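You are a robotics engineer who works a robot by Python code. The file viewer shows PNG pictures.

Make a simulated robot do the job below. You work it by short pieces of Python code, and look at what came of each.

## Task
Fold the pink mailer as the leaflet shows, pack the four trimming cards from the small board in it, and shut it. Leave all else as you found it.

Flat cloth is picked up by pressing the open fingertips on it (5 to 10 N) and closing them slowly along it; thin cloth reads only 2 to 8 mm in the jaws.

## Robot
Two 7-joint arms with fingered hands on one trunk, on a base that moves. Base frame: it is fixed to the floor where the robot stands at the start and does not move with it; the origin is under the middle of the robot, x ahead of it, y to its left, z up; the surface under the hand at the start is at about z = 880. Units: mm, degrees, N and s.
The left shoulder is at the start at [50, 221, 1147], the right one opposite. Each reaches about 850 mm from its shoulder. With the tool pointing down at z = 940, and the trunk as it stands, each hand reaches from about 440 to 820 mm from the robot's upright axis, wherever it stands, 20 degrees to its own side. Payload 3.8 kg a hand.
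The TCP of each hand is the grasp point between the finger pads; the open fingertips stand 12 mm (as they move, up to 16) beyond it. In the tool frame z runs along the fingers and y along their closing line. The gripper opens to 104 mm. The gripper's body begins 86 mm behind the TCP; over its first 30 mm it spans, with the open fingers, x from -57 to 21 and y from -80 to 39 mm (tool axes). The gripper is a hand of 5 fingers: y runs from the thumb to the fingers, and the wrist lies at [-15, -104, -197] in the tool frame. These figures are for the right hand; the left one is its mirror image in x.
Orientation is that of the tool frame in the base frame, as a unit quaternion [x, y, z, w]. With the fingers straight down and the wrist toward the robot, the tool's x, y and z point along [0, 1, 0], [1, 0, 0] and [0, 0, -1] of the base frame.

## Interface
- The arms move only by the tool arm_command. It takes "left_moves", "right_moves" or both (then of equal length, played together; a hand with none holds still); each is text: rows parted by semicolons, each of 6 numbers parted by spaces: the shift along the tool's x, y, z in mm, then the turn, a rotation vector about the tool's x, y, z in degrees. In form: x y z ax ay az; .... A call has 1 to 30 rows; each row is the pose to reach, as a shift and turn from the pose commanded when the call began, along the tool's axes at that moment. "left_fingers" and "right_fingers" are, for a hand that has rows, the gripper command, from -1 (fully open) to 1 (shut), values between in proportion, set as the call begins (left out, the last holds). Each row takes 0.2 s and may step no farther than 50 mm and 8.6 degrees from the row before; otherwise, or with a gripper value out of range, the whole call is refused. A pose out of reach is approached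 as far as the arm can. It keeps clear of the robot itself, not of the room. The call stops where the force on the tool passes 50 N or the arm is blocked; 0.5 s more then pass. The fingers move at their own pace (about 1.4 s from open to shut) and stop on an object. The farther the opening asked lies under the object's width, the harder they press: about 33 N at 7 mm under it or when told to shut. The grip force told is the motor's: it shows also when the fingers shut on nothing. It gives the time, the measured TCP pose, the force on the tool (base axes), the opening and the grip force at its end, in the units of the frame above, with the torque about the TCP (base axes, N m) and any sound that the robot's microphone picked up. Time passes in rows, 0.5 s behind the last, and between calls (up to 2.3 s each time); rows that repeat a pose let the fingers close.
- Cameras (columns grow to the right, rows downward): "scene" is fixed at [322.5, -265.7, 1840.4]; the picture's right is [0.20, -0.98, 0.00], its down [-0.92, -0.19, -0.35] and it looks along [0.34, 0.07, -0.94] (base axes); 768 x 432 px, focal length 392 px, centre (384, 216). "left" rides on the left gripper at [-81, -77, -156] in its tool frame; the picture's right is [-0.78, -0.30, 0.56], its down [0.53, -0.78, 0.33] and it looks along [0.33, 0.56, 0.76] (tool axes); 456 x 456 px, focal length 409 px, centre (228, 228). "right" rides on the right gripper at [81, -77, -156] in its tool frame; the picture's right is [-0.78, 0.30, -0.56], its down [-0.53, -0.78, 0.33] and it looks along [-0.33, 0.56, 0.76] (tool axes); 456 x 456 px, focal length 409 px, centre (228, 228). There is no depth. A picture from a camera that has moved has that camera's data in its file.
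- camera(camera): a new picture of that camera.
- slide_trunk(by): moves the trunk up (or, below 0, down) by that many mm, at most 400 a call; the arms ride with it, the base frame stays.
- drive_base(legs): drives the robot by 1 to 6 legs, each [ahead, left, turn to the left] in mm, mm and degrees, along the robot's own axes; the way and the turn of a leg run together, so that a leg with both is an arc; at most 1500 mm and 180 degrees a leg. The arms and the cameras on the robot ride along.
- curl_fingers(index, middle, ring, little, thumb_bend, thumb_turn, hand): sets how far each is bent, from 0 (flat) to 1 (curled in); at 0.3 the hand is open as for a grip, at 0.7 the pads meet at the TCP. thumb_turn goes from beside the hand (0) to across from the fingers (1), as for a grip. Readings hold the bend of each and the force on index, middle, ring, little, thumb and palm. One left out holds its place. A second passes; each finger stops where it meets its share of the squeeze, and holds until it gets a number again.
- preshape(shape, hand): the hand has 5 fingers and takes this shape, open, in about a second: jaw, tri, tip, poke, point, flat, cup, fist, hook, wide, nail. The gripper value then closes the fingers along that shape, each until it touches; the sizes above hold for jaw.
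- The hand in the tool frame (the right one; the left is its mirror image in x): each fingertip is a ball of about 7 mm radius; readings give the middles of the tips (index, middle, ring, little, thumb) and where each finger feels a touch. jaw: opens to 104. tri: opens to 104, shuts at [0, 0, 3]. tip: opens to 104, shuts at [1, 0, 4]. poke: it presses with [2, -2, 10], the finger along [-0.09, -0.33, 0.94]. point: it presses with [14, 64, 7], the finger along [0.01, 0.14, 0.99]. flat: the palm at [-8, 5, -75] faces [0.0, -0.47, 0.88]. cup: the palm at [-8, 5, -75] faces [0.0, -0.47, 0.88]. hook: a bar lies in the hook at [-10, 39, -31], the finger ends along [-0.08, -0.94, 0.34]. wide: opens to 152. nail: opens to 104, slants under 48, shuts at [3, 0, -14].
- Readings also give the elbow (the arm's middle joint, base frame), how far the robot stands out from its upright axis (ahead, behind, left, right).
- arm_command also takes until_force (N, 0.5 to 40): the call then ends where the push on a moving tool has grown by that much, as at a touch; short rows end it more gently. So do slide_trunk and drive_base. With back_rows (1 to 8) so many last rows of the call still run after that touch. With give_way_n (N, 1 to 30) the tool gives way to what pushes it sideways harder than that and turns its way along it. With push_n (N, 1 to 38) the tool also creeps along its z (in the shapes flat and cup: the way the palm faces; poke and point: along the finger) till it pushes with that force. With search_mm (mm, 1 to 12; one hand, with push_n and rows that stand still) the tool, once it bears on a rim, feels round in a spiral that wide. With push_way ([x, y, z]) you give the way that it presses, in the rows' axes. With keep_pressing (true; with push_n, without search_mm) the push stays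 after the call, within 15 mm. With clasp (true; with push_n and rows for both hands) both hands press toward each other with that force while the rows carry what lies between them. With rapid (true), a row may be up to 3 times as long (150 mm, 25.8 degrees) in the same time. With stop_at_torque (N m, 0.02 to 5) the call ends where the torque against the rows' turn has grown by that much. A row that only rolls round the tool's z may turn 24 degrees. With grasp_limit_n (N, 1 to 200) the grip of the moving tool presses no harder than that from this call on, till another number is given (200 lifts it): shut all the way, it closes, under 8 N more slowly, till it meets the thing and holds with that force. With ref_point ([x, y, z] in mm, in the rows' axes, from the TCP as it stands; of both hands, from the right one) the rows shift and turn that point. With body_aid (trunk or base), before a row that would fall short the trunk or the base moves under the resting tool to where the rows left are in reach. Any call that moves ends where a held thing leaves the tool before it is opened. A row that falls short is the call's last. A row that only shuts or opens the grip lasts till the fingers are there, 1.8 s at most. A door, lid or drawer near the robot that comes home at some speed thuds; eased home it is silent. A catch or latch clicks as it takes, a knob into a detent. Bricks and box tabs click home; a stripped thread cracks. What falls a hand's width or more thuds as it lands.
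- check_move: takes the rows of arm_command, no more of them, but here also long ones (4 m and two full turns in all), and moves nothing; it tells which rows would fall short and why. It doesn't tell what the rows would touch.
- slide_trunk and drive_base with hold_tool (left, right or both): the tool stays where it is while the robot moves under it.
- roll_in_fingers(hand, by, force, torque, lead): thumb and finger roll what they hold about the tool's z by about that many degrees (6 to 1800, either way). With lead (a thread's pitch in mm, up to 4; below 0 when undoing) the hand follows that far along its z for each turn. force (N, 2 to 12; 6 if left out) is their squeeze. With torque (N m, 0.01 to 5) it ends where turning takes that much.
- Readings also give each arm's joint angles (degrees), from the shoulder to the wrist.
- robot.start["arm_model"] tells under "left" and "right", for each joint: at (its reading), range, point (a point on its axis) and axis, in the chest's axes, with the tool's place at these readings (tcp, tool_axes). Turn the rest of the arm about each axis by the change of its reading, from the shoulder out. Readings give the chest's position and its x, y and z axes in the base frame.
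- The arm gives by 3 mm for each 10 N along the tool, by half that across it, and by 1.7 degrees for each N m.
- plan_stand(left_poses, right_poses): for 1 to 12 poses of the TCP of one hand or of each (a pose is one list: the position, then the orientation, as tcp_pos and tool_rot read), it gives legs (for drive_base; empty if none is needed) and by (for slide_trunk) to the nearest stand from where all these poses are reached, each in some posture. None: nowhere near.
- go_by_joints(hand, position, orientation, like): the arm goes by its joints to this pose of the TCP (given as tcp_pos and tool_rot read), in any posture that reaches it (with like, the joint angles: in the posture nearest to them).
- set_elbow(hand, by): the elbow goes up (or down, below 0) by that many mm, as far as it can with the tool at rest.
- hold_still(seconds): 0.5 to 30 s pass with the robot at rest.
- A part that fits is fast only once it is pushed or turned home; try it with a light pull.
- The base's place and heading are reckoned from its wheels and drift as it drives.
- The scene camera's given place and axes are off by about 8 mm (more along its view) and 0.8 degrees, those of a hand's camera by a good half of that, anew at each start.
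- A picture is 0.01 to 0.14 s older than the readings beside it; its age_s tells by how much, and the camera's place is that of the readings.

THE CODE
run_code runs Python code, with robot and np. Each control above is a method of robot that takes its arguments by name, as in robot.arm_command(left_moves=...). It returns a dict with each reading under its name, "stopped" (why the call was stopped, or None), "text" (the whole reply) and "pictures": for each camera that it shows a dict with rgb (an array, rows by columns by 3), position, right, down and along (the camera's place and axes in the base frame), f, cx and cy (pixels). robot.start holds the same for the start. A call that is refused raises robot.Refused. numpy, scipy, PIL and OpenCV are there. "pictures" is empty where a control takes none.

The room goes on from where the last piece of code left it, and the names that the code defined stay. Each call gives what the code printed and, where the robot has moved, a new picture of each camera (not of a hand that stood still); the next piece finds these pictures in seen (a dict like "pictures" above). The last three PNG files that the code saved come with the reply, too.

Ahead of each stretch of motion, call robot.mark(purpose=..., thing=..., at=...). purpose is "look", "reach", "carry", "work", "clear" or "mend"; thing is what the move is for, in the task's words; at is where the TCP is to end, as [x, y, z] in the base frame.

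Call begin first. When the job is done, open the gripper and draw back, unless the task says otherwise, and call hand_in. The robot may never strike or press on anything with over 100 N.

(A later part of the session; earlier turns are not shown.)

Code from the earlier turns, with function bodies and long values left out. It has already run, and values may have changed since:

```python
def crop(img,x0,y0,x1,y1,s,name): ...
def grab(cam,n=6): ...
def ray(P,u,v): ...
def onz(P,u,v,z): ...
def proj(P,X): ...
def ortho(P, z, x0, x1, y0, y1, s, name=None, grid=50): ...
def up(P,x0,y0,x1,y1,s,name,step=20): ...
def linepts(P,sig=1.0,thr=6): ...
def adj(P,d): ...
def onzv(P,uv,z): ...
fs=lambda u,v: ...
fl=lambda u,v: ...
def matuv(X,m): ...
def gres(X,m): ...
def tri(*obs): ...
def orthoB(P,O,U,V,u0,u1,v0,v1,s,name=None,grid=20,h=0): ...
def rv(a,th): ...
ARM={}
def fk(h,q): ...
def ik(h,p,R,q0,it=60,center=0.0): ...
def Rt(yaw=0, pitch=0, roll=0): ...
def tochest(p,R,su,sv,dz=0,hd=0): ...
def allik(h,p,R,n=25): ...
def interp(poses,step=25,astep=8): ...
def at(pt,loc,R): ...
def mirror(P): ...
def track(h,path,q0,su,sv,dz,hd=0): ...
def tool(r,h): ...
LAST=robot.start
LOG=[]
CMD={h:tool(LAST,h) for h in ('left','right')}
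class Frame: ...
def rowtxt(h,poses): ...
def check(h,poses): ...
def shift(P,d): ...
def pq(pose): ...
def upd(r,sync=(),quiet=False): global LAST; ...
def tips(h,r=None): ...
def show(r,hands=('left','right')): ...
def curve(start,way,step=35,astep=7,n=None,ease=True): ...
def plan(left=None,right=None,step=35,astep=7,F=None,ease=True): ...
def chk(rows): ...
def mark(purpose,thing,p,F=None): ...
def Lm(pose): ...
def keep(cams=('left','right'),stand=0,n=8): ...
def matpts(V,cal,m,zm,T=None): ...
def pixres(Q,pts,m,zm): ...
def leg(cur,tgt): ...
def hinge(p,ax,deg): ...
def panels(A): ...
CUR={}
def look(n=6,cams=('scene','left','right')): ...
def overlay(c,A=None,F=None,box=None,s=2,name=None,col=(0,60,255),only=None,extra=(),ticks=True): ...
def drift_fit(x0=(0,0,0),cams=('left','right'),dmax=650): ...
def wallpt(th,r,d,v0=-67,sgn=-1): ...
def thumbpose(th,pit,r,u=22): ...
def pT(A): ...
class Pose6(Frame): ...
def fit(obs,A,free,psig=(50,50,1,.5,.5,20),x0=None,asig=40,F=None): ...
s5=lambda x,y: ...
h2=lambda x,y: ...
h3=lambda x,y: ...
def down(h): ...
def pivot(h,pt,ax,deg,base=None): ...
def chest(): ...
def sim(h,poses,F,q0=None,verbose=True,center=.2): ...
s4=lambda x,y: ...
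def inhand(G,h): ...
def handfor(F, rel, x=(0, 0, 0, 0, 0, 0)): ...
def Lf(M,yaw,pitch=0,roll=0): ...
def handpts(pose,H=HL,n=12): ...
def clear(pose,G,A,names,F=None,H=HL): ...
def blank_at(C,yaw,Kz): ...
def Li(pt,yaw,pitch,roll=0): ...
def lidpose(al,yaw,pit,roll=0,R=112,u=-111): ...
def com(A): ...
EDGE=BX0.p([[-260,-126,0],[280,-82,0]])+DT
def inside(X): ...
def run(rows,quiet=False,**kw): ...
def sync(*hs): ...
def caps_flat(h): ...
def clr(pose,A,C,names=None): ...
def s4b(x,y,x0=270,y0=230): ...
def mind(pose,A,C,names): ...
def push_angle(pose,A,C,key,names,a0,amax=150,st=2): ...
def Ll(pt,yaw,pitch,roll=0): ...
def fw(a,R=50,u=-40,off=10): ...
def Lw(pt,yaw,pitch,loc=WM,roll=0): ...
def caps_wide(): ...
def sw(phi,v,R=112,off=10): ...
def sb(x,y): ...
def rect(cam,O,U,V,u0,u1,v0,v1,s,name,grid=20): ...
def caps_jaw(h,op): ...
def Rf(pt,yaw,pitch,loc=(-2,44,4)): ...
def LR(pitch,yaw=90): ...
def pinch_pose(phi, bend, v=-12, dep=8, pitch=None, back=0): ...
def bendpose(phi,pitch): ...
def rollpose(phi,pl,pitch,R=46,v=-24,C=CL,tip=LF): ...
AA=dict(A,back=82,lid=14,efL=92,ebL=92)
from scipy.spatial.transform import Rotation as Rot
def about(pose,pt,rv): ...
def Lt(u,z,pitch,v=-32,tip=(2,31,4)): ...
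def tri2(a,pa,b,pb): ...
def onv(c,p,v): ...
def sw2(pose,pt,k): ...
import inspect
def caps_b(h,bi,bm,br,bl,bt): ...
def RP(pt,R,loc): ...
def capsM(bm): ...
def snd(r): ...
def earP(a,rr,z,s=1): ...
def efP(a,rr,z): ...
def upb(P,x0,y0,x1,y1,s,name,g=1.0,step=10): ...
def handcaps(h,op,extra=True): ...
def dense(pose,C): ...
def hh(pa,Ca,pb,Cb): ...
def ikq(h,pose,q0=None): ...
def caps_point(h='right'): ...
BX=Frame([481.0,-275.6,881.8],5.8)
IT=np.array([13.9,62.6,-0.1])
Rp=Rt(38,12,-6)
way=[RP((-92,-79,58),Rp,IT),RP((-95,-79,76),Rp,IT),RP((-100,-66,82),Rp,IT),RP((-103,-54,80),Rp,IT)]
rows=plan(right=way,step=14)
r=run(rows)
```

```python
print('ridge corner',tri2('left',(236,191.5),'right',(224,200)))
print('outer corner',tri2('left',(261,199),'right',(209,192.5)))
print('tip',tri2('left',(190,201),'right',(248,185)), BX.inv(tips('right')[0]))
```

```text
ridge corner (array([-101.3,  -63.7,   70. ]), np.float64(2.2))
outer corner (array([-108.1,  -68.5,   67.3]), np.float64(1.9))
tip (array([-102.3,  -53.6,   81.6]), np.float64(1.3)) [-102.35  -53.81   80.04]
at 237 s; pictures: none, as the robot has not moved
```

```python
c=CMD['right']; mark('work','pink mailer: press the left top fold down',BX.inv(c[0])+[0,0,-8])
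pw=(c[1].T@np.array([0,0,-1.])).round(3).tolist()
rows={'right':[(c[0]+[0,0,-3],c[1])]*6}
r=run(rows,push_n=16,push_way=pw); snd(r); print(r['text'][:120])
look()
up(CUR['right'],180,110,330,230,6,'r.png',10);up(CUR['left'],0,0,456,456,2,'l.png',40); up(CUR['left'],170,140,290,260,8,'l2.png',10)
```

```text
t 238.9 stopped: None | chest z 1252.2 | robot [44.3, -128.6, -14.6]
   left_mean force [2.77, 0.78, 5.92]
   left_touch [[-6.8, 0.6, 6.2], None, [26.5, -8.5, -7.0], None, [0.1, -11.5, 2.7]]
   right_mean force [-2.13, -1.94, 9.55]
   right_touch [[16.0, 71.6, 1.5], None, None, None, None]
  left tcp(box) [-101.8  -18.1   12.6] err [0.6 2.5 2.5] 0.6 F(box) [0.2 3.5 5.1] T [-0.03 -0.01  0.04] open 6.0 ff [18.3, 0.1, 0.9, 0.0, 9.6, 0.1]
     q [41, 43, -56, 109, 70, -64, -27] tips [[-100, -25, 10], [-98, -7, 13], [-101, 9, 20], [-77, 21, 24], [-119, -16, 9]]
  right tcp(box) [-55.7 -94.5  52.7] err [-1.5 -0.5  7. ] 2.2 F(box) [ 1.3 -1.1 11.6] T [0.51 0.6  0.03] open 0.0 ff [15.1, 0.1, 0.1, 0.1, 0.0, 0.0]
     q [28, 50, -57, 133, 32, -49, 13] tips [[-108, -52, 69], [-39, -109, 107], [-27, -103, 112], [-15, -97, 119], [-87, -88, 85]]
time_s: 238.9
left_tcp_pos: [452.7, -176.2, 894.4]
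left_tool_rot: [1.0, -0.01, 0.0, -0.018]
left_wrist_force: [3.5, 0.2,
at 239 s; pictures: scene, right, r.png, l.png, l2.png
```

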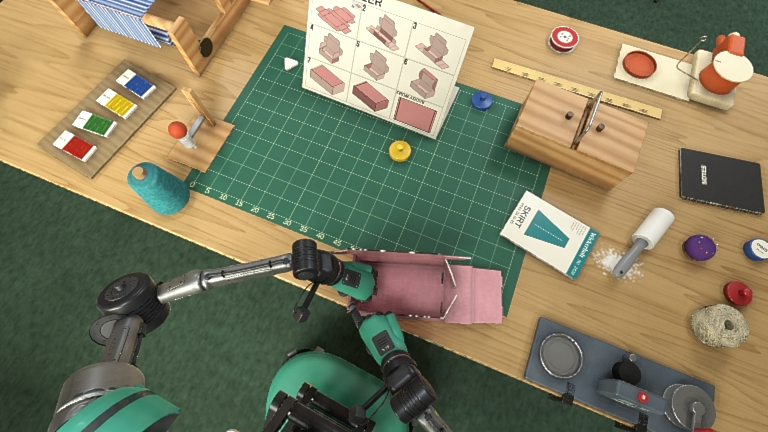

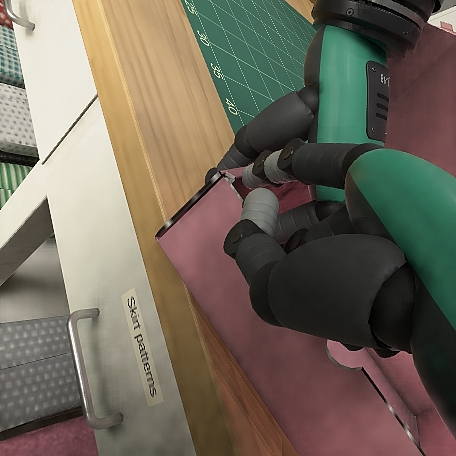

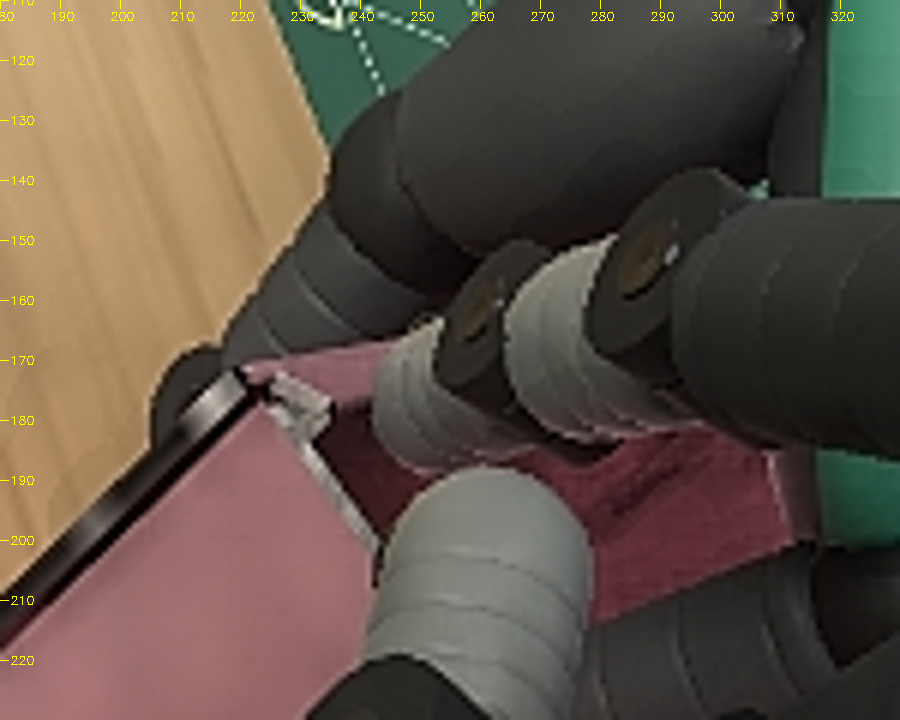

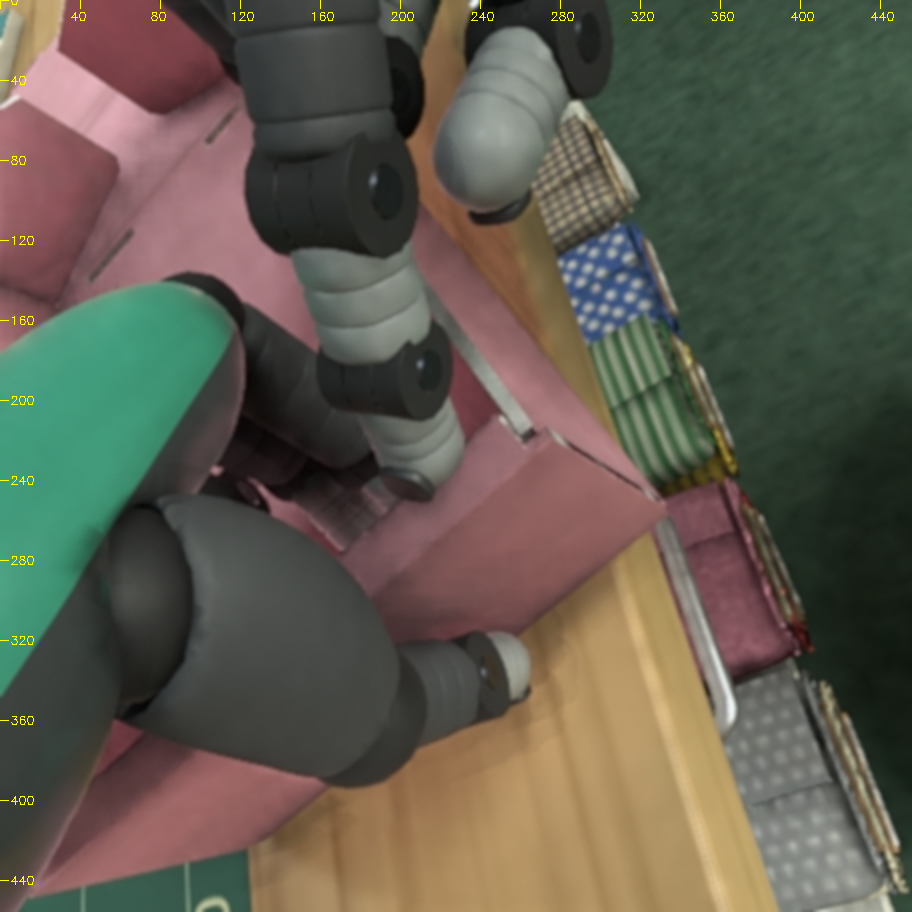

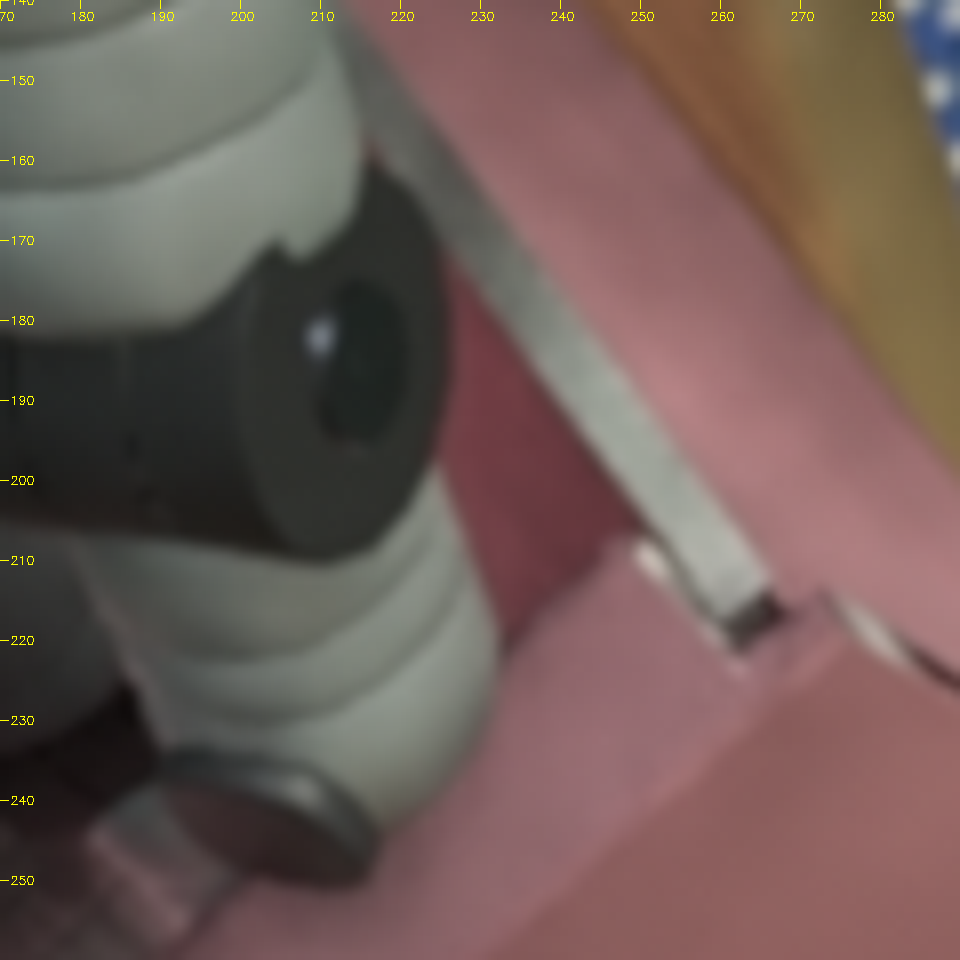

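```python
c=CMD['right']; d=BX.R@np.array([5.,0,0])
mark('work','pink mailer: press the left top fold down',BX.inv(c[0]+d))
rows={'right':[(c[0]+d*k,c[1]) for k in (.33,.66,1,1)]}
r=run(rows,push_n=16,push_way=pw); snd(r); print(r['left_bend'],r['left_fingertips'])
r=upd(robot.curl_fingers(index=0.69,middle=0.69,ring=0.69,hand='left')); snd(r); print(r['left_bend'],r['left_fingertips'])
look()
up(CUR['right'],180,110,330,230,6,'r.png',10);up(CUR['left'],0,0,456,456,2,'l.png',40); up(CUR['left'],170,140,290,260,8,'l2.png',10)
```

```text
t 240.2 stopped: None | chest z 1252.1 | robot [44.3, -128.5, -14.6]
   left_touch [[-4.6, 0.9, 3.2], [9.8, -1.4, 1.0], [25.3, -5.0, -6.9], None, [1.2, -9.7, 2.9]]
   right_touch [[15.2, 69.3, 2.8], None, None, None, None]
  left tcp(box) [-101.4  -21.4   11.3] err [ 1.  -0.8  1.2] 0.2 F(box) [-0.3  1.1  4.3] T [ 0.05  0.1  -0.06] open 6.2 ff [4.5, 1.1, 3.7, 0.1, 8.6, 0.1]
     q [41, 43, -56, 109, 70, -64, -27] tips [[-97, -26, 9], [-97, -12, 9], [-97, 7, 18], [-75, 19, 23], [-117, -19, 8]]
  right tcp(box) [-50.7 -91.   53.4] err [-1.4  2.9  9.5] 2.5 F(box) [ 0.7  0.4 15.8] T [0.67 0.86 0.  ] open 0.0 ff [17.3, 0.0, 0.0, 0.0, 0.1, 0.0]
     q [28, 51, -56, 133, 33, -48, 12] tips [[-99, -50, 69], [-34, -105, 108], [-21, -99, 113], [-10, -94, 119], [-82, -85, 86]]
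[0.71, 0.72, 0.74, 0.62, 0.66, 1.0] [[-4.2, 5.1, 1.9], [10.2, 3.2, 1.7], [28.2, 0.3, -6.9], [43.3, 20.4, -12.1], [-0.1, -15.6, 3.9]]
t 241.6 stopped: None | chest z 1252.2 | robot [44.4, -128.6, -14.6]
   left_mean force [0.61, 1.49, 6.46]
   left_touch [[-8.2, 5.1, 10.0], None, None, None, [0.6, -12.2, 3.1]]
   right_mean force [1.81, -0.03, 15.39]
   right_touch [[16.5, 68.2, 3.9], None, None, None, None]
   heard click, click
  left tcp(box) [-100.1  -21.1   12.4] err [ 2.2 -0.5  2.3] 0.6 F(box) [1.7 0.8 5.7] T [-0.03 -0.03  0.05] open 9.1 ff [6.8, 0.0, 0.1, 0.1, 2.0, 0.0]
     q [41, 43, -56, 109, 70, -64, -27] tips [[-95, -27, 9], [-93, -11, 10], [-89, 6, 13], [-74, 19, 24], [-118, -19, 9]]
  right tcp(box) [-51.1 -92.1  53.4] err [-1.8  1.8  9.5] 2.6 F(box) [-1.4  2.2 15. ] T [ 0.64  0.84 -0.11] open 0.0 ff [17.0, 0.0, 0.0, 0.0, 0.0, 0.0]
     q [28, 51, -56, 133, 33, -48, 13] tips [[-100, -52, 68], [-34, -106, 108], [-22, -101, 113], [-10, -95, 119], [-82, -86, 86]]
EXTRA: {'heard': 'click, click'}
[0.71, 0.71, 0.7, 0.62, 0.67, 1.0] [[-5.2, 6.3, 3.6], [11.2, 6.0, 2.7], [28.1, 8.0, -1.2], [43.3, 20.4, -12.1], [0.3, -18.1, 4.1]]
at 242 s; pictures: scene, right, r.png, l.png, l2.png
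```

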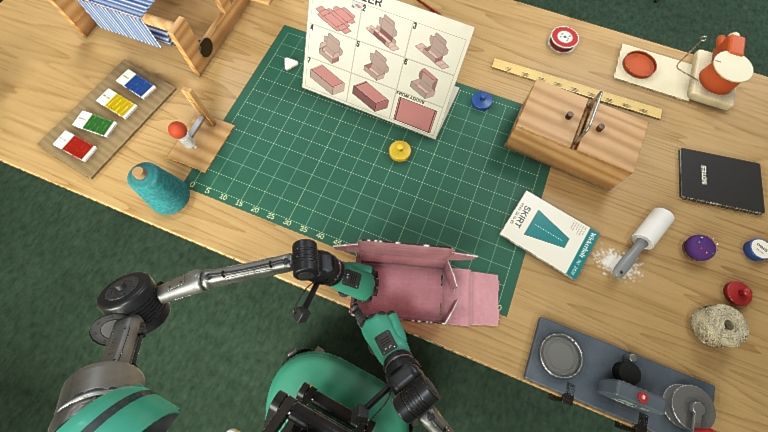

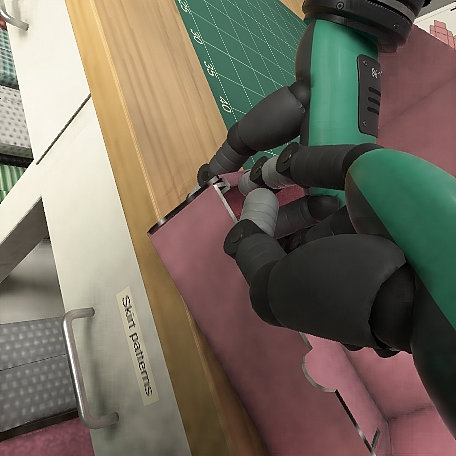

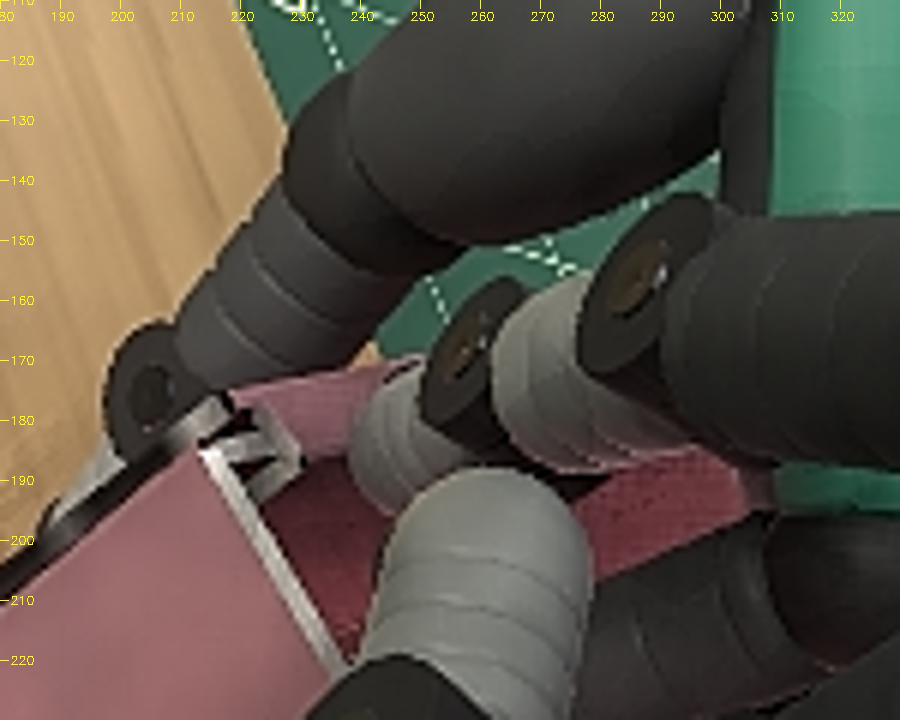

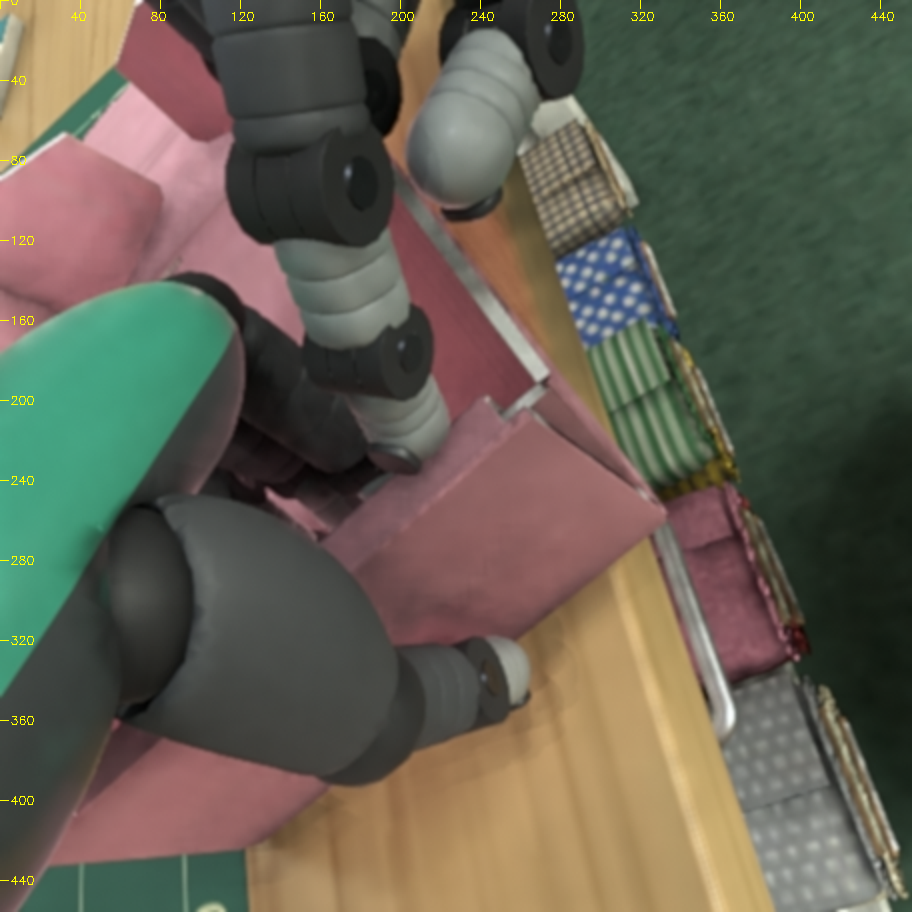

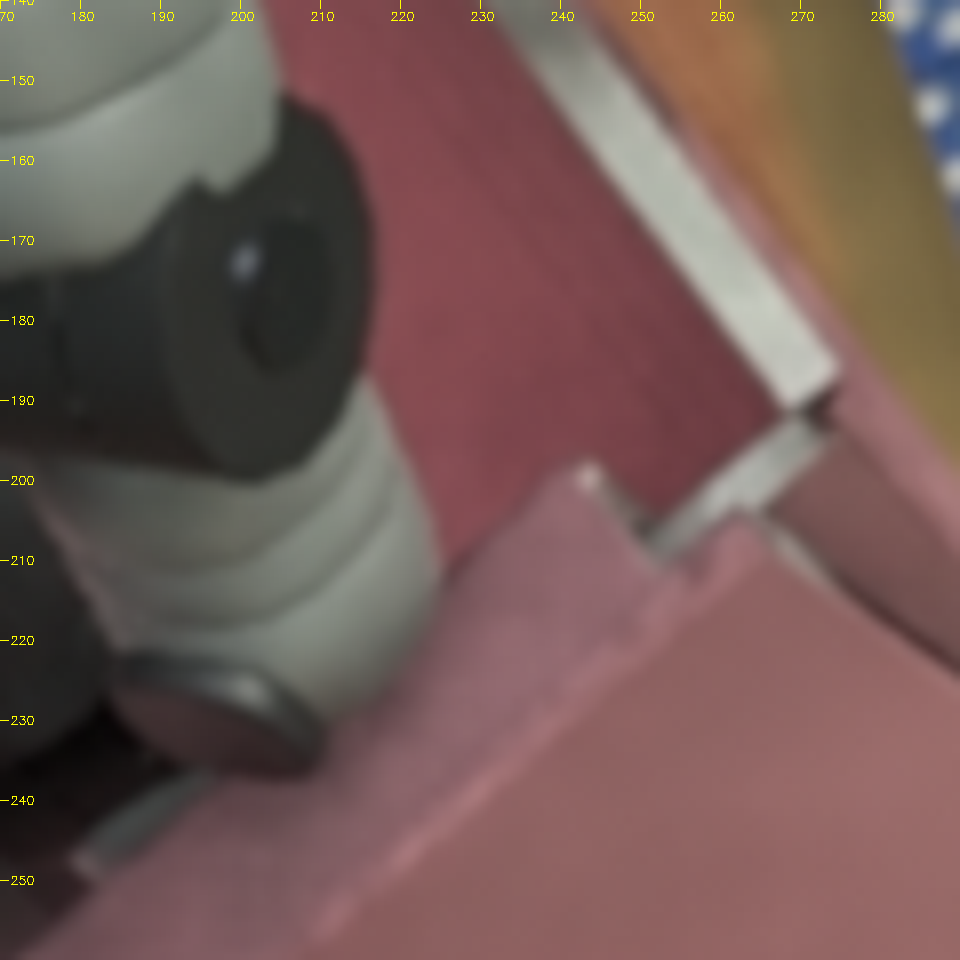

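```python
Fo=Frame([467.13,-284.87,882.8],-4.37)
def ypr(R):
    y=R[:,1]; z=R[:,2]; x=R[:,0]
    f=np.cross([0,0,1.],x); 
    yaw=np.degrees(np.arctan2(-x[1],-x[0])); return round(yaw),round(np.degrees(np.arcsin(np.clip(y[2],-1,1))))
for x in LOG:
    if 120<x['time_s']<187 and 'left_tcp_pos' in x:
        p,R=Fo.invp(tool(x,'left')); T=Fo.inv(tips('left',x))
        print(x['time_s'],x['left_shape'],x['left_opening'],p.round(),ypr(R),'mid',T[1].round(),'th',T[4].round(),x['left_finger forces'],(Fo.R.T@np.array(x['left_wrist_force'])).round(1),x['robot x, y, heading'])
```

```text
120.7 wide 151.6 [-224.  -48.   78.] (-91, 15) mid [-145.  -38.  112.] th [-308.  -46.   70.] [1.0, 0.0, 0.0, 0.1, 0.0, 0.0] [-0.5 -0.2 -0.4] [44.3, -128.6, -14.6]
127.1 wide 50.1 [-264.  -53.   54.] (-91, 35) mid [-236.  -43.   69.] th [-290.  -53.   33.] [0.0, 0.0, 0.0, 0.1, 0.0, 0.0] [ 0.7 -0.  -0.1] [44.3, -128.6, -14.6]
129.7 wide 32.2 [-175.  -35.   50.] (-89, 52) mid [-156.  -24.   66.] th [-188.  -36.   29.] [0.0, 0.1, 0.0, 0.0, 0.0, 0.1] [-0.3  0.3  0.2] [44.3, -128.6, -14.6]
133.0 wide 0.0 [-175.  -35.   28.] (-89, 3) mid [-168.  -24.   25.] th [-182.  -35.   24.] [9.2, 9.4, 5.0, 0.1, 20.8, 0.1] [ 2.8 -0.6  2.2] [44.4, -128.6, -14.6]
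134.6 wide 0.0 [-168.  -34.   32.] (-89, -23) mid [-163.  -24.   26.] th [-176.  -34.   32.] [12.9, 8.0, 9.8, 3.2, 20.6, 0.1] [ 3.5 -0.6  5.4] [44.3, -128.6, -14.6]
136.1 wide 0.0 [-175.  -35.   37.] (-89, 15) mid [-168.  -25.   36.] th [-181.  -35.   32.] [10.2, 5.0, 5.2, 0.3, 19.7, 0.1] [ 0.4  1.6 -0.1] [44.3, -128.6, -14.6]
140.2 wide 49.1 [-250.  -44.   94.] (-89, 38) mid [-223.  -32.  110.] th [-275.  -44.   71.] [0.1, 0.0, 0.1, 0.0, 0.1, 0.0] [-1.1  0.   0.2] [44.3, -128.6, -14.6]
144.0 wide 50.0 [-103.  -46.   89.] (-89, 14) mid [-70. -34.  92.] th [-135.  -47.   79.] [2.7, 0.0, 0.0, 0.0, 0.0, 0.0] [-0.1  0.5  1.9] [44.3, -128.6, -14.6]
145.6 wide 50.9 [-98. -47.  81.] (-89, 7) mid [-66. -36.  81.] th [-131.  -47.   74.] [4.2, 4.8, 0.1, 0.0, 0.0, 0.0] [0.7 0.1 9.3] [44.3, -128.6, -14.6]
146.9 wide 47.3 [-102.  -44.   79.] (-89, 6) mid [-73. -33.  79.] th [-135.  -45.   73.] [4.0, 0.0, 0.0, 0.1, 0.1, 0.0] [-0.2 -0.7  5.1] [44.5, -128.5, -14.6]
152.4 wide 49.9 [-108.  -48.   89.] (-89, 11) mid [-76. -37.  91.] th [-140.  -48.   80.] [2.1, 0.1, 0.0, 0.1, 0.0, 0.0] [-0.5  1.   0.9] [44.3, -128.6, -14.6]
154.0 wide 49.9 [-108.  -47.   89.] (-89, 11) mid [-76. -37.  91.] th [-140.  -48.   80.] [1.6, 0.0, 0.0, 0.0, 0.0, 0.1] [-0.2 -0.3  1.4] [44.3, -128.6, -14.6]
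165.3 wide 50.1 [-110.  -48.   86.] (-89, 11) mid [-77. -37.  89.] th [-143.  -49.   78.] [1.4, 0.1, 0.1, 0.0, 0.0, 0.0] [-0.6 -0.2  1.7] [44.3, -128.6, -14.6]
174.9 wide 50.2 [-111.  -48.   87.] (-89, 11) mid [-78. -36.  89.] th [-143.  -49.   78.] [1.0, 0.0, 0.0, 0.0, 0.0, 0.1] [-0.6  0.1  0.2] [44.4, -128.5, -14.6]
177.5 wide 49.8 [-95. -33.  70.] (-90, 4) mid [-62. -21.  68.] th [-128.  -33.   65.] [0.0, 1.7, 0.0, 0.0, 0.1, 0.1] [-0.2  0.2  1.7] [44.3, -128.6, -14.6]
179.2 wide 50.7 [-100.  -23.   41.] (-90, 0) mid [-67. -12.  37.] th [-134.  -23.   39.] [2.0, 4.6, 0.1, 0.0, 0.1, 0.0] [ 3.2 -2.1  6.4] [44.3, -128.6, -14.6]
181.1 wide 40.4 [-101.  -22.   35.] (-90, 0) mid [-67. -11.  32.] th [-119.  -23.   33.] [6.7, 3.2, 2.0, 0.0, 2.9, 0.1] [ 2.9  0.  10.7] [44.3, -128.6, -14.6]
182.4 wide 40.3 [-101.  -23.   35.] (-90, 0) mid [-66. -11.  32.] th [-119.  -23.   33.] [6.6, 3.1, 2.2, 0.0, 2.6, 0.0] [ 2.5  0.6 10.2] [44.3, -128.6, -14.6]
183.7 wide 43.2 [-106.  -21.   33.] (-90, 1) mid [-68. -10.  30.] th [-120.  -21.   32.] [8.7, 6.3, 2.2, 0.0, 0.7, 0.1] [10.9 -0.5 13.8] [44.3, -128.6, -14.6]
185.8 wide 37.5 [-102.  -24.   37.] (-90, -1) mid [-68. -12.  32.] th [-114.  -25.   36.] [4.9, 1.4, 0.4, 0.0, 7.8, 0.1] [-0.2 -2.5 -1.9] [44.2, -128.6, -14.6]
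at 242 s; pictures: none, as the robot has not moved
```

```python
print(EDGE); d=(EDGE[1]-EDGE[0])[:2]; d/=np.linalg.norm(d); n=np.array([-d[1],d[0]]); print(d,n,np.degrees(np.arctan2(n[1],n[0])),inside(BX.O))
# re-measure the edge in the scene picture
im=CUR['scene']; up(im,150,200,560,420,2,'s.png',20)
E=np.array([EDGE[0]+(EDGE[1]-EDGE[0])*t for t in np.linspace(-.5,1.5,9)]); print(E.round(),proj(im,E).round())
overlay('scene',None,BX,(150,200,560,420),2,'s.png',extra=list(E)) if 'extra' in inspect.signature(overlay).parameters else None
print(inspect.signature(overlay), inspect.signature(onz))
```

```text
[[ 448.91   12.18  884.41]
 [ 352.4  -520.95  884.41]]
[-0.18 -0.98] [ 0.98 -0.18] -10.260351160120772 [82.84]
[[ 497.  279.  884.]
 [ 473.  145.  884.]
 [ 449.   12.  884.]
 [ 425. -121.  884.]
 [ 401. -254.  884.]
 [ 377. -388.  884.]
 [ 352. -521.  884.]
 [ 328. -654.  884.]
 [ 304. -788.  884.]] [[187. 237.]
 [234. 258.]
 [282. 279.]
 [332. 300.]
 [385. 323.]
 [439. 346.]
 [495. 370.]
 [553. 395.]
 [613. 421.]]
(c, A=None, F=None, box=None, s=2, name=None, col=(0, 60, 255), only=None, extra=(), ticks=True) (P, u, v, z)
at 242 s; pictures: s.png
```

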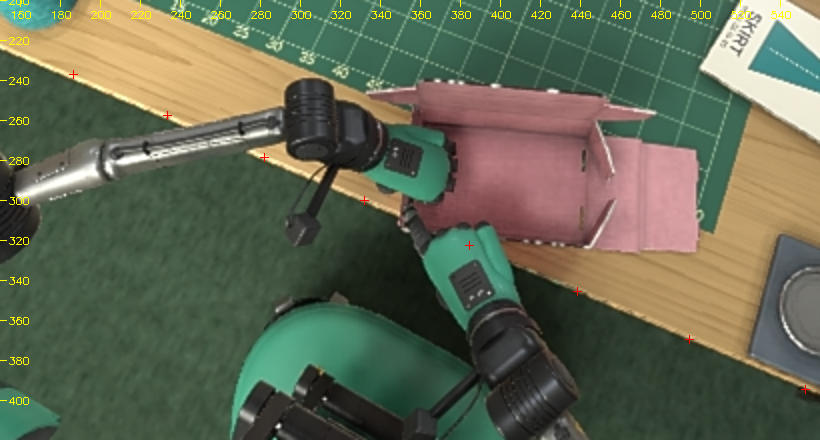

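```python
WMR=np.array([-11,86.6,-12.8])
def Rw(pt,pitch,op=152,yaw=90):
    loc=np.array([-11,np.interp(op,[0,50,104,152],[7,32,59,86.6]),np.interp(op,[0,104,152],[4,4,-12.8])]); return RP(pt,Rt(yaw,pitch),loc)
def Lj(pt,pitch,op,yaw=90,which='th',roll=0):
    R=Li((0,0,0),yaw,pitch,roll)[1]; loc=(0,-7-op/2,3) if which=='th' else (11,7+op/2,4); return RP(pt,R,loc)
keyR=[Rw((255,-32,-24),32),Rw((215,-32,-20),32),Rw((205,-32,55),30),Rw((170,-32,90),24,110),Rw((125,-30,108),24,50),Rw((75,-25,95),14,50),Rw((67,-5,37),0,50)]
keyL=[Lj((35,-16,6),20,104,82),Lj((35,-16,6),20,66,82),Lj((-55,-20,6),-3,20,82)]
def place(y,ins,ang):
    x=EDGE[0][0]+(ins-(y-EDGE[0][1])*n[1])/n[0]; return Frame([x,y,882.5],ang)
for y in (-250,-170):
    F=place(y,113,-45); print('centre',F.O.round(),inside(F.p(np.array([[108,-67,0],[103,-54,0],[222,-16,0],[-108,67,0],[-108,-67,0.]]))).round())
    sim('right',keyR,F); sim('left',[(np.array([-105,-20,12.]),LR(0))]+keyL,F)
```

```text
centre [ 516. -250.  882.] [ -4.  10. -27. 230. 119.]
  e0 m41 [28, 83, -87, 103, 22, 39, 21] reach 434 elbow [ 662. -118.  312.]
  e0 m39 [24, 80, -80, 105, 20, 32, 23] reach 425 elbow [ 656. -115.  296.]
  e0 m24 [25, 91, -73, 120, 16, 25, 34] reach 361 elbow [ 674. -126.  352.]
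  e0 m12 [18, 94, -51, 132, -30, 12, 91] reach 308 elbow [ 672. -123.  369.]
  e0 m12 [21, 77, -41, 132, -93, 23, 155] reach 309 elbow [ 646. -105.  293.]
  e0 m10 [15, 40, -23, 126, -119, 64, 162] reach 337 elbow [ 546. -133.  148.]
  e0 m14 [19, 25, -25, 114, -132, 82, 158] reach 387 elbow [ 476. -141.  118.]
  e0 m25 [66, 20, -64, 49, 98, -90, -98] reach 589 elbow [-149. -326.  252.]
  e0 m39 [52, 16, -58, 69, 103, -75, -79] reach 544 elbow [-119. -343.  194.]
  e0 m39 [52, 17, -56, 68, 103, -76, -81] reach 548 elbow [-121. -347.  192.]
  e0 m35 [62, 23, -66, 67, 93, -80, -77] reach 550 elbow [-153. -344.  234.]
centre [ 531. -170.  882.] [ -4.  10. -27. 230. 119.]
  e0 m33 [18, 78, -77, 111, 28, 26, 11] reach 399 elbow [722. -74. 283.]
  e0 m32 [18, 73, -73, 112, 26, 19, 13] reach 396 elbow [710. -72. 261.]
  e0 m17 [22, 83, -70, 127, 25, 10, 21] reach 329 elbow [727. -70. 311.]
  e0 m7 [83, 80, -116, 137, 35, -8, 27] reach 285 elbow [703. -35. 341.]
  e0 m11 [70, 67, -94, 133, 41, -20, 29] reach 301 elbow [651.   1. 311.]
  e0 m20 [70, 51, -87, 124, 52, -37, 23] reach 344 elbow [580.  29. 291.]
  e0 m33 [68, 41, -85, 111, 60, -50, 14] reach 400 elbow [529.  33. 270.]
  e0 m22 [65, 30, -64, 52, 100, -93, -104] reach 584 elbow [-113. -316.  256.]
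  e0 m37 [50, 29, -56, 77, 108, -78, -82] reach 522 elbow [ -92. -345.  197.]
  e0 m35 [49, 29, -54, 75, 108, -80, -84] reach 529 elbow [ -92. -348.  196.]
  e0 m33 [59, 34, -63, 72, 96, -82, -83] reach 536 elbow [-120. -344.  238.]
at 242 s; pictures: none, as the robot has not moved
```

```python
def virt(F,new,cur=None):
    cur=cur or LAST['robot x, y, heading']; a=np.radians(cur[2]-new[2]); Rm=np.array([[np.cos(a),-np.sin(a)],[np.sin(a),np.cos(a)]])
    xy=np.array(cur[:2])+Rm@(F.O[:2]-np.array(new[:2])); dz=new[3] if len(new)>3 else 0
    return Frame([xy[0],xy[1],F.O[2]-dz],F.ang+cur[2]-new[2])
def simq(h,poses,F,q0=None,center=.2):
    cp,ch=chest(); q=np.array(LAST[h+'_joint angles'] if q0 is None else q0,float); Q=[];E=[]
    prev=BX.invp(CMD[h]) if q0 is None else poses[0]
    for i,a in enumerate(poses):
        for b in interp([prev,a],50,14)[1:]:
            p,R=F.w(b); q,e,P=ik(h,ch.T@(p-cp),ch.T@R,q,20,center=center)
            if i>0 or b is None: Q.append(q.copy());E.append(e)
        if i==0: Q.append(q.copy());E.append(e)
        prev=a
    Q=np.array(Q); rg=ARM[h]['rg']; return Q,round(max(E)),round(np.minimum(Q-rg[:,0],rg[:,1]-Q).min())
def stand(F,along,dist,hd):
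    # robot centre: 'along' mm to the right of the box centre along the edge, 'dist' from the edge
    c=F.O[:2]-n*(inside(F.O)[0]+dist)+d*along; return [c[0],c[1],hd]
print(-inside(np.array([44.3,-128.6,0])))
for ang,ins in ((-40,105),):
  F=place(-250,ins,ang)
  for along in (-40,60,140,220):
    for dist in (375,450):
      for hd in (-15,-35):
        st=stand(F,along,dist,hd); V=virt(F,st)
        Q,e,m=simq('right',keyR,V); QL,eL,mL_=simq('left',[(np.array([-105,-20,12.]),LR(0))]+keyL,V)
        print(along,dist,hd,np.round(st[:2]),'R e',e,'m',m,'q6',Q[:,5].min().round(),Q[:,5].max().round(),'q4',Q[:,3].max().round(),'| L e',eL,'m',mL_,'q4',QL[:,3].min().round())
```

```text
[373.06]
-40 375 -15 [  43. -125.] R e 0 m 4 q6 22.0 54.0 q4 127.0 | L e 0 m 28 q4 60.0
-40 375 -35 [  43. -125.] R e 0 m 21 q6 24.0 48.0 q4 111.0 | L e 0 m 37 q4 86.0
-40 450 -15 [ -31. -112.] R e 0 m 13 q6 25.0 46.0 q4 112.0 | L e 40 m 16 q4 18.0
-40 450 -35 [ -31. -112.] R e 0 m 32 q6 -66.0 -62.0 q4 94.0 | L e 0 m 29 q4 60.0
60 375 -15 [  25. -224.] R e 0 m 6 q6 9.0 84.0 q4 133.0 | L e 0 m 24 q4 62.0
60 375 -35 [  25. -224.] R e 0 m 7 q6 3.0 32.0 q4 118.0 | L e 0 m 36 q4 85.0
60 450 -15 [ -49. -210.] R e 0 m 5 q6 1.0 30.0 q4 118.0 | L e 28 m 19 q4 23.0
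60 450 -35 [ -49. -210.] R e 0 m 17 q6 15.0 36.0 q4 101.0 | L e 0 m 25 q4 60.0
140 375 -15 [  11. -302.] R e 0 m 11 q6 -45.0 15.0 q4 133.0 | L e 0 m 20 q4 58.0
140 375 -35 [  11. -302.] R e 0 m 2 q6 -8.0 19.0 q4 119.0 | L e 0 m 34 q4 81.0
140 450 -15 [ -63. -289.] R e 0 m 2 q6 -10.0 17.0 q4 119.0 | L e 163 m 2 q4 4.0
140 450 -35 [ -63. -289.] R e 0 m 5 q6 4.0 31.0 q4 102.0 | L e 0 m 20 q4 53.0
220 375 -15 [  -3. -381.] R e 0 m 14 q6 -50.0 4.0 q4 130.0 | L e 0 m 14 q4 47.0
220 375 -35 [  -3. -381.] R e 0 m 9 q6 -48.0 8.0 q4 116.0 | L e 0 m 17 q4 71.0
220 450 -15 [ -77. -368.] R e 0 m 26 q6 -45.0 6.0 q4 116.0 | L e 185 m 2 q4 4.0
220 450 -35 [ -77. -368.] R e 77 m 2 q6 -55.0 13.0 q4 100.0 | L e 0 m 14 q4 39.0
at 242 s; pictures: none, as the robot has not moved
```

```python
lft=-d
def ai(a,i,z): p=EDGE[0][:2]+lft*a+n*i; return np.array([p[0],p[1],z])
def toai(X): X=np.array(X)[:2]-EDGE[0][:2]; return np.array([X@lft,X@n]).round()
S=CUR['scene']; up(S,20,0,400,260,3,'s.png',20)
for nm,px,z in (('red',(75,146),892),('green',(96,124),892),('yellow',(116,103),892),('blue',(135,84),892),('cone base',(168,193),880),('cone top',(139,172),1010),('punch base',(205,168),890),('punch base2',(233,124),890),('mat FL',(186,184),882),('mat BL',(283,26),882),('weight',(400,152),890),('leaf L',(304,88),882),('leaf R',(435,137),882),('chalk',(291,64),882)):
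    X=onz(S,px[0],px[1],z); print(nm,X.round(),toai(X))
print('robot',toai([44.3,-128.6]),'box',toai(BX.O))
def q4(R): return Rot.from_matrix(R).as_quat().round(4).tolist()
Fe=Frame([0,0,0],-10.26)
cards=[onz(S,*px,892) for px in ((75,146),(96,124),(116,103),(135,84))]
Rl=Fe.R@LR(0,0)
for a,i in ((130,190),(130,140),(60,190)):
    poses=[list(map(float,c+[0,0,4]))+q4(Rl) for c in cards]+[list(map(float,ai(a-50,i-15,895)))+q4(Rl),list(map(float,ai(a-50,i-15,1000)))+q4(Rl),list(map(float,cards[3]+[0,0,100]))+q4(Rl)]
    r=robot.plan_stand(left_poses=poses); print(a,i,r['text'] if r else r)
```

```text
red [675. 670. 892.] [687. 105.]
green [752. 646. 892.] [678. 185.]
yellow [828. 623. 892.] [669. 265.]
blue [901. 598. 892.] [657. 341.]
cone base [603. 376. 880.] [386.  86.]
cone top [ 600.  376. 1010.] [385.  83.]
punch base [690. 302. 890.] [328. 185.]
punch base2 [836. 276. 890.] [329. 334.]
mat FL [637. 339. 882.] [355. 127.]
mat BL [1215.  250.  882.] [371. 712.]
weight [ 852. -199.  890.] [-136.  434.]
leaf L [1003.  120.  882.] [204. 526.]
leaf R [ 924. -285.  882.] [-208.  521.]
chalk [1079.  182.  882.] [280. 589.]
robot [-211. -373.] box [-277.   83.]
130 190 legs: [[75.0, 450.0, 0.0]]
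by: -100.0
130 140 legs: [[75.0, 450.0, 0.0]]
by: -100.0
60 190 legs: [[75.0, 450.0, 0.0]]
by: -100.0
at 242 s; pictures: scene, s.png
```

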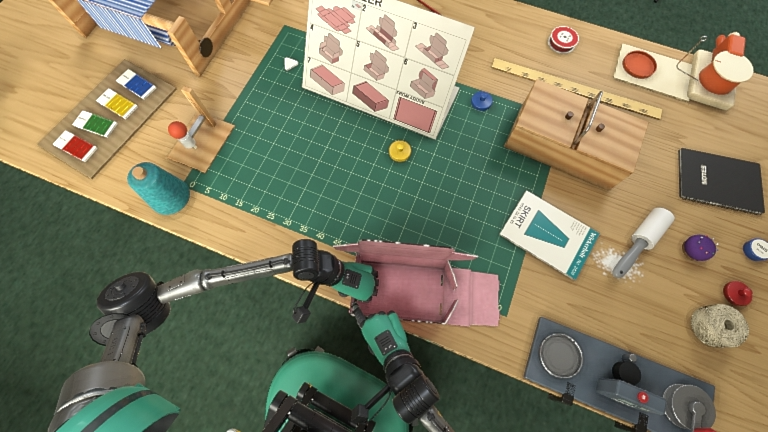

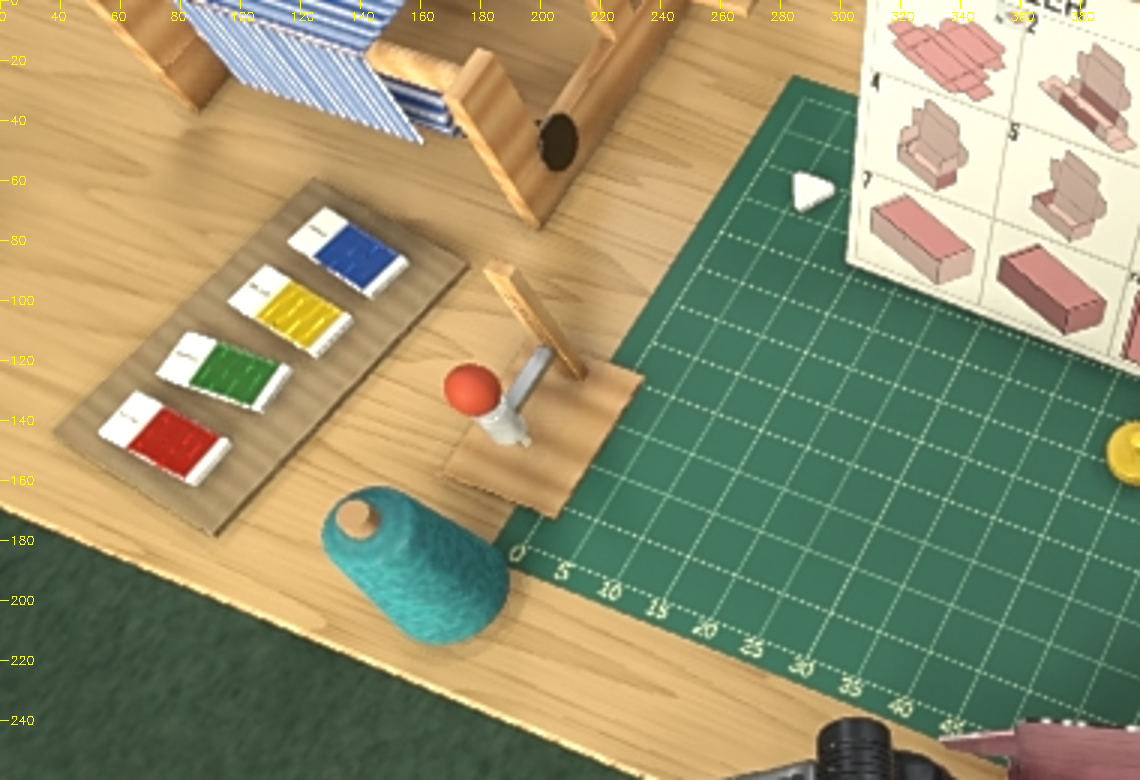

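```python
FM=np.array([-10.6,106.2,-19.2])
def RF(pt,pitch,yaw=90): return RP(pt,Rt(yaw,pitch),FM)
FT=Frame(ai(30,190,882.8),-10.26)
def keys(yw):
    return [RF((270,-20,12),14,yw),RF((225,-20,5),14,yw),RF((213,-20,45),18,yw),RF((180,-20,85),20,yw)],[Rw((200,-20,62),30,104,yw),Rw((170,-20,90),26,80,(yw+90)/2),Rw((125,-20,108),24,50),Rw((75,-15,95),14,50),Rw((67,-5,37),0,50),Rw((92,-5,25),0,10)]
keyL=[(np.array([-105,-20,16.]),LR(8)),Lj((35,-16,6),20,104,82),Lj((35,-16,6),20,66,82),Lj((-55,-20,6),-3,20,82)]
for A_ in (-140,-60,20,100):
  for hd in (-10,):
    for yw in (90,65):
        p=ai(A_,-373,0); V=virt(FT,[p[0],p[1],hd]); k1,k2=keys(yw)
        Q,e,m=simq('right',k1+k2,V); QL,eL,mL_=simq('left',keyL,V)
        print(A_,hd,yw,'R e',e,'m',m,'q6',Q[:,5].min().round(),Q[:,5].max().round(),'q4',Q[:,3].min().round(),Q[:,3].max().round(),'| L e',eL,'m',mL_,'q4',QL[:,3].min().round(),'q6',QL[:,5].min().round(),QL[:,5].max().round())
```

```text
-140 -10 90 R e 0 m 28 q6 -79.0 -68.0 q4 50.0 69.0 | L e 0 m 29 q4 47.0 q6 -86.0 -68.0
-140 -10 65 R e 0 m 28 q6 -71.0 -42.0 q4 50.0 97.0 | L e 0 m 29 q4 47.0 q6 -86.0 -68.0
-60 -10 90 R e 0 m 28 q6 -87.0 -72.0 q4 35.0 71.0 | L e 0 m 35 q4 57.0 q6 -80.0 -63.0
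-60 -10 65 R e 0 m 37 q6 -78.0 -51.0 q4 60.0 94.0 | L e 0 m 35 q4 57.0 q6 -80.0 -63.0
20 -10 90 R e 47 m 11 q6 -95.0 -75.0 q4 13.0 70.0 | L e 0 m 33 q4 57.0 q6 -75.0 -58.0
20 -10 65 R e 0 m 30 q6 -85.0 -62.0 q4 64.0 87.0 | L e 0 m 33 q4 57.0 q6 -75.0 -58.0
100 -10 90 R e 234 m 2 q6 -105.0 -79.0 q4 4.0 67.0 | L e 0 m 21 q4 44.0 q6 -71.0 -52.0
100 -10 65 R e 0 m 23 q6 -92.0 -73.0 q4 48.0 76.0 | L e 0 m 21 q4 44.0 q6 -71.0 -52.0
at 242 s; pictures: none, as the robot has not moved
```

```python
for a_,i_ in ((30,190),(10,190),(30,160)):
    F=Frame(ai(a_,i_,882.8),-10.26); k1,k2=keys(80)
    Q,e,m=simq('right',k1+k2,F); QL,eL,mL_=simq('left',keyL,F)
    print(a_,i_,'R e',e,'m',m,'q6',Q[:,5].min().round(),Q[:,5].max().round(),'q4',Q[:,3].min().round(),Q[:,3].max().round(),'| L e',eL,'m',mL_,'q4',QL[:,3].min().round(),QL[:,3].max().round(),'q6',QL[:,5].min().round(),QL[:,5].max().round())
sim('left',keyL,FT); sim('right',k1+k2,FT)
```

```text
30 190 R e 6 m 2 q6 -67.0 -60.0 q4 14.0 74.0 | L e 0 m 23 q4 39.0 67.0 q6 -92.0 -72.0
10 190 R e 1 m 6 q6 -68.0 -61.0 q4 20.0 74.0 | L e 0 m 25 q4 44.0 68.0 q6 -90.0 -71.0
30 160 R e 0 m 13 q6 -65.0 -56.0 q4 40.0 83.0 | L e 0 m 27 q4 54.0 77.0 q6 -88.0 -70.0
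  e0 m23 [56, 45, -42, 39, 103, -92, -103] reach 605 elbow [-152. -318.  254.]
  e0 m42 [41, 38, -32, 67, 103, -73, -78] reach 551 elbow [-129. -341.  196.]
  e0 m40 [40, 38, -30, 65, 102, -75, -80] reach 554 elbow [-131. -346.  194.]
  e0 m36 [47, 47, -40, 65, 91, -79, -76] reach 554 elbow [-163. -343.  232.]
  e0 m53 [48, 30, -54, 66, 102, -62, -76] reach 554 elbow [ 607. -369.  194.]
  e0 m48 [46, 25, -51, 65, 95, -60, -72] reach 555 elbow [ 581. -364.  181.]
  e0 m48 [45, 25, -48, 69, 95, -61, -70] reach 544 elbow [ 582. -366.  179.]
  e0 m45 [46, 22, -47, 74, 93, -61, -63] reach 532 elbow [ 572. -360.  179.]
  e0 m41 [42, 18, -41, 69, 98, -61, -73] reach 544 elbow [ 553. -367.  163.]
  e0 m36 [50, 13, -44, 66, 95, -65, -67] reach 552 elbow [ 529. -335.  188.]
  e0 m28 [58, 5, -48, 57, 95, -67, -67] reach 573 elbow [ 486. -306.  218.]
  e0 m18 [67, -5, -58, 45, 92, -65, -62] reach 596 elbow [ 435. -288.  258.]
  e6 m2 [77, -21, -78, 15, 103, -63, -69] reach 622 elbow [ 353. -295.  303.]
  e6 m2 [76, -21, -76, 14, 102, -62, -71] reach 623 elbow [ 353. -296.  298.]
at 242 s; pictures: none, as the robot has not moved
```

```python
sync('left'); mL=BX.invp(CMD['left']); print(mL[0],ypr(mL[1]))
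LG=(np.array([-105.5,-20.5,15.5]),LR(0))
mR=BX.invp(tool(LAST,'right'))
rows={'left':curve(CMD['left'],[BX.w(LG)],n=4,ease=False)}; rows['left']+=[rows['left'][-1]]*2
rows['right']=[CMD['right']]*2+curve(CMD['right'],[BX.w((mR[0]+[3,-3,6],mR[1])),BX.w((mR[0]+[14,-18,20],mR[1]))],n=4,ease=False)
mark('reach','pink mailer: grip the left wall',LG[0])
r=run(rows,left_fingers=1,grasp_limit_n=200); snd(r); print(r['left_gripper_force'],r['left_fingertips'])
look()
up(CUR['right'],0,0,456,456,2,'r.png',40);up(CUR['left'],0,0,456,456,2,'l.png',40); up(CUR['scene'],330,225,520,365,5,'s.png',10)
```

```text
[-100.14  -21.09   12.4 ] (-97, -2)
t 243.4 stopped: None | chest z 1252.9 | robot [44.3, -128.6, -14.6]
   left_touch [[-5.5, 3.3, 4.1], [11.7, 0.8, 2.8], [27.0, -1.0, -0.1], None, [0.8, -8.2, 2.9]]
  left tcp(box) [-106.7  -22.6   12.9] err [-1.2 -2.1 -2.6] 0.4 F(box) [-0.4 -0.2 -0.1] T [-0.04 -0.07  0.  ] open 1.2 ff [22.6, 7.4, 3.4, 0.1, 30.2, 0.0]
     q [38, 46, -54, 112, 66, -60, -19] tips [[-100, -28, 9], [-102, -12, 10], [-102, 4, 12], [-101, 20, 24], [-118, -22, 10]]
  right tcp(box) [ -37.6 -109.8   73.1] err [-0.5  0.3 -0.3] 0.4 F(box) [-0.6 -0.3 -0.2] T [-0.01  0.01 -0.02] open 95.9 ff [0.1, 0.0, 0.0, 0.0, 0.0, 0.1]
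     q [27, 57, -54, 138, 37, -48, 13] tips [[-86, -71, 87], [-21, -124, 127], [-8, -118, 132], [3, -112, 139], [-68, -104, 106]]
33.3 [[-5.2, 6.3, 3.6], [10.9, 4.7, 3.0], [26.4, 4.7, 0.4], [42.6, 5.3, -11.6], [0.6, -11.6, 3.0]]
at 243 s; pictures: scene, right, left, r.png, l.png, s.png
```

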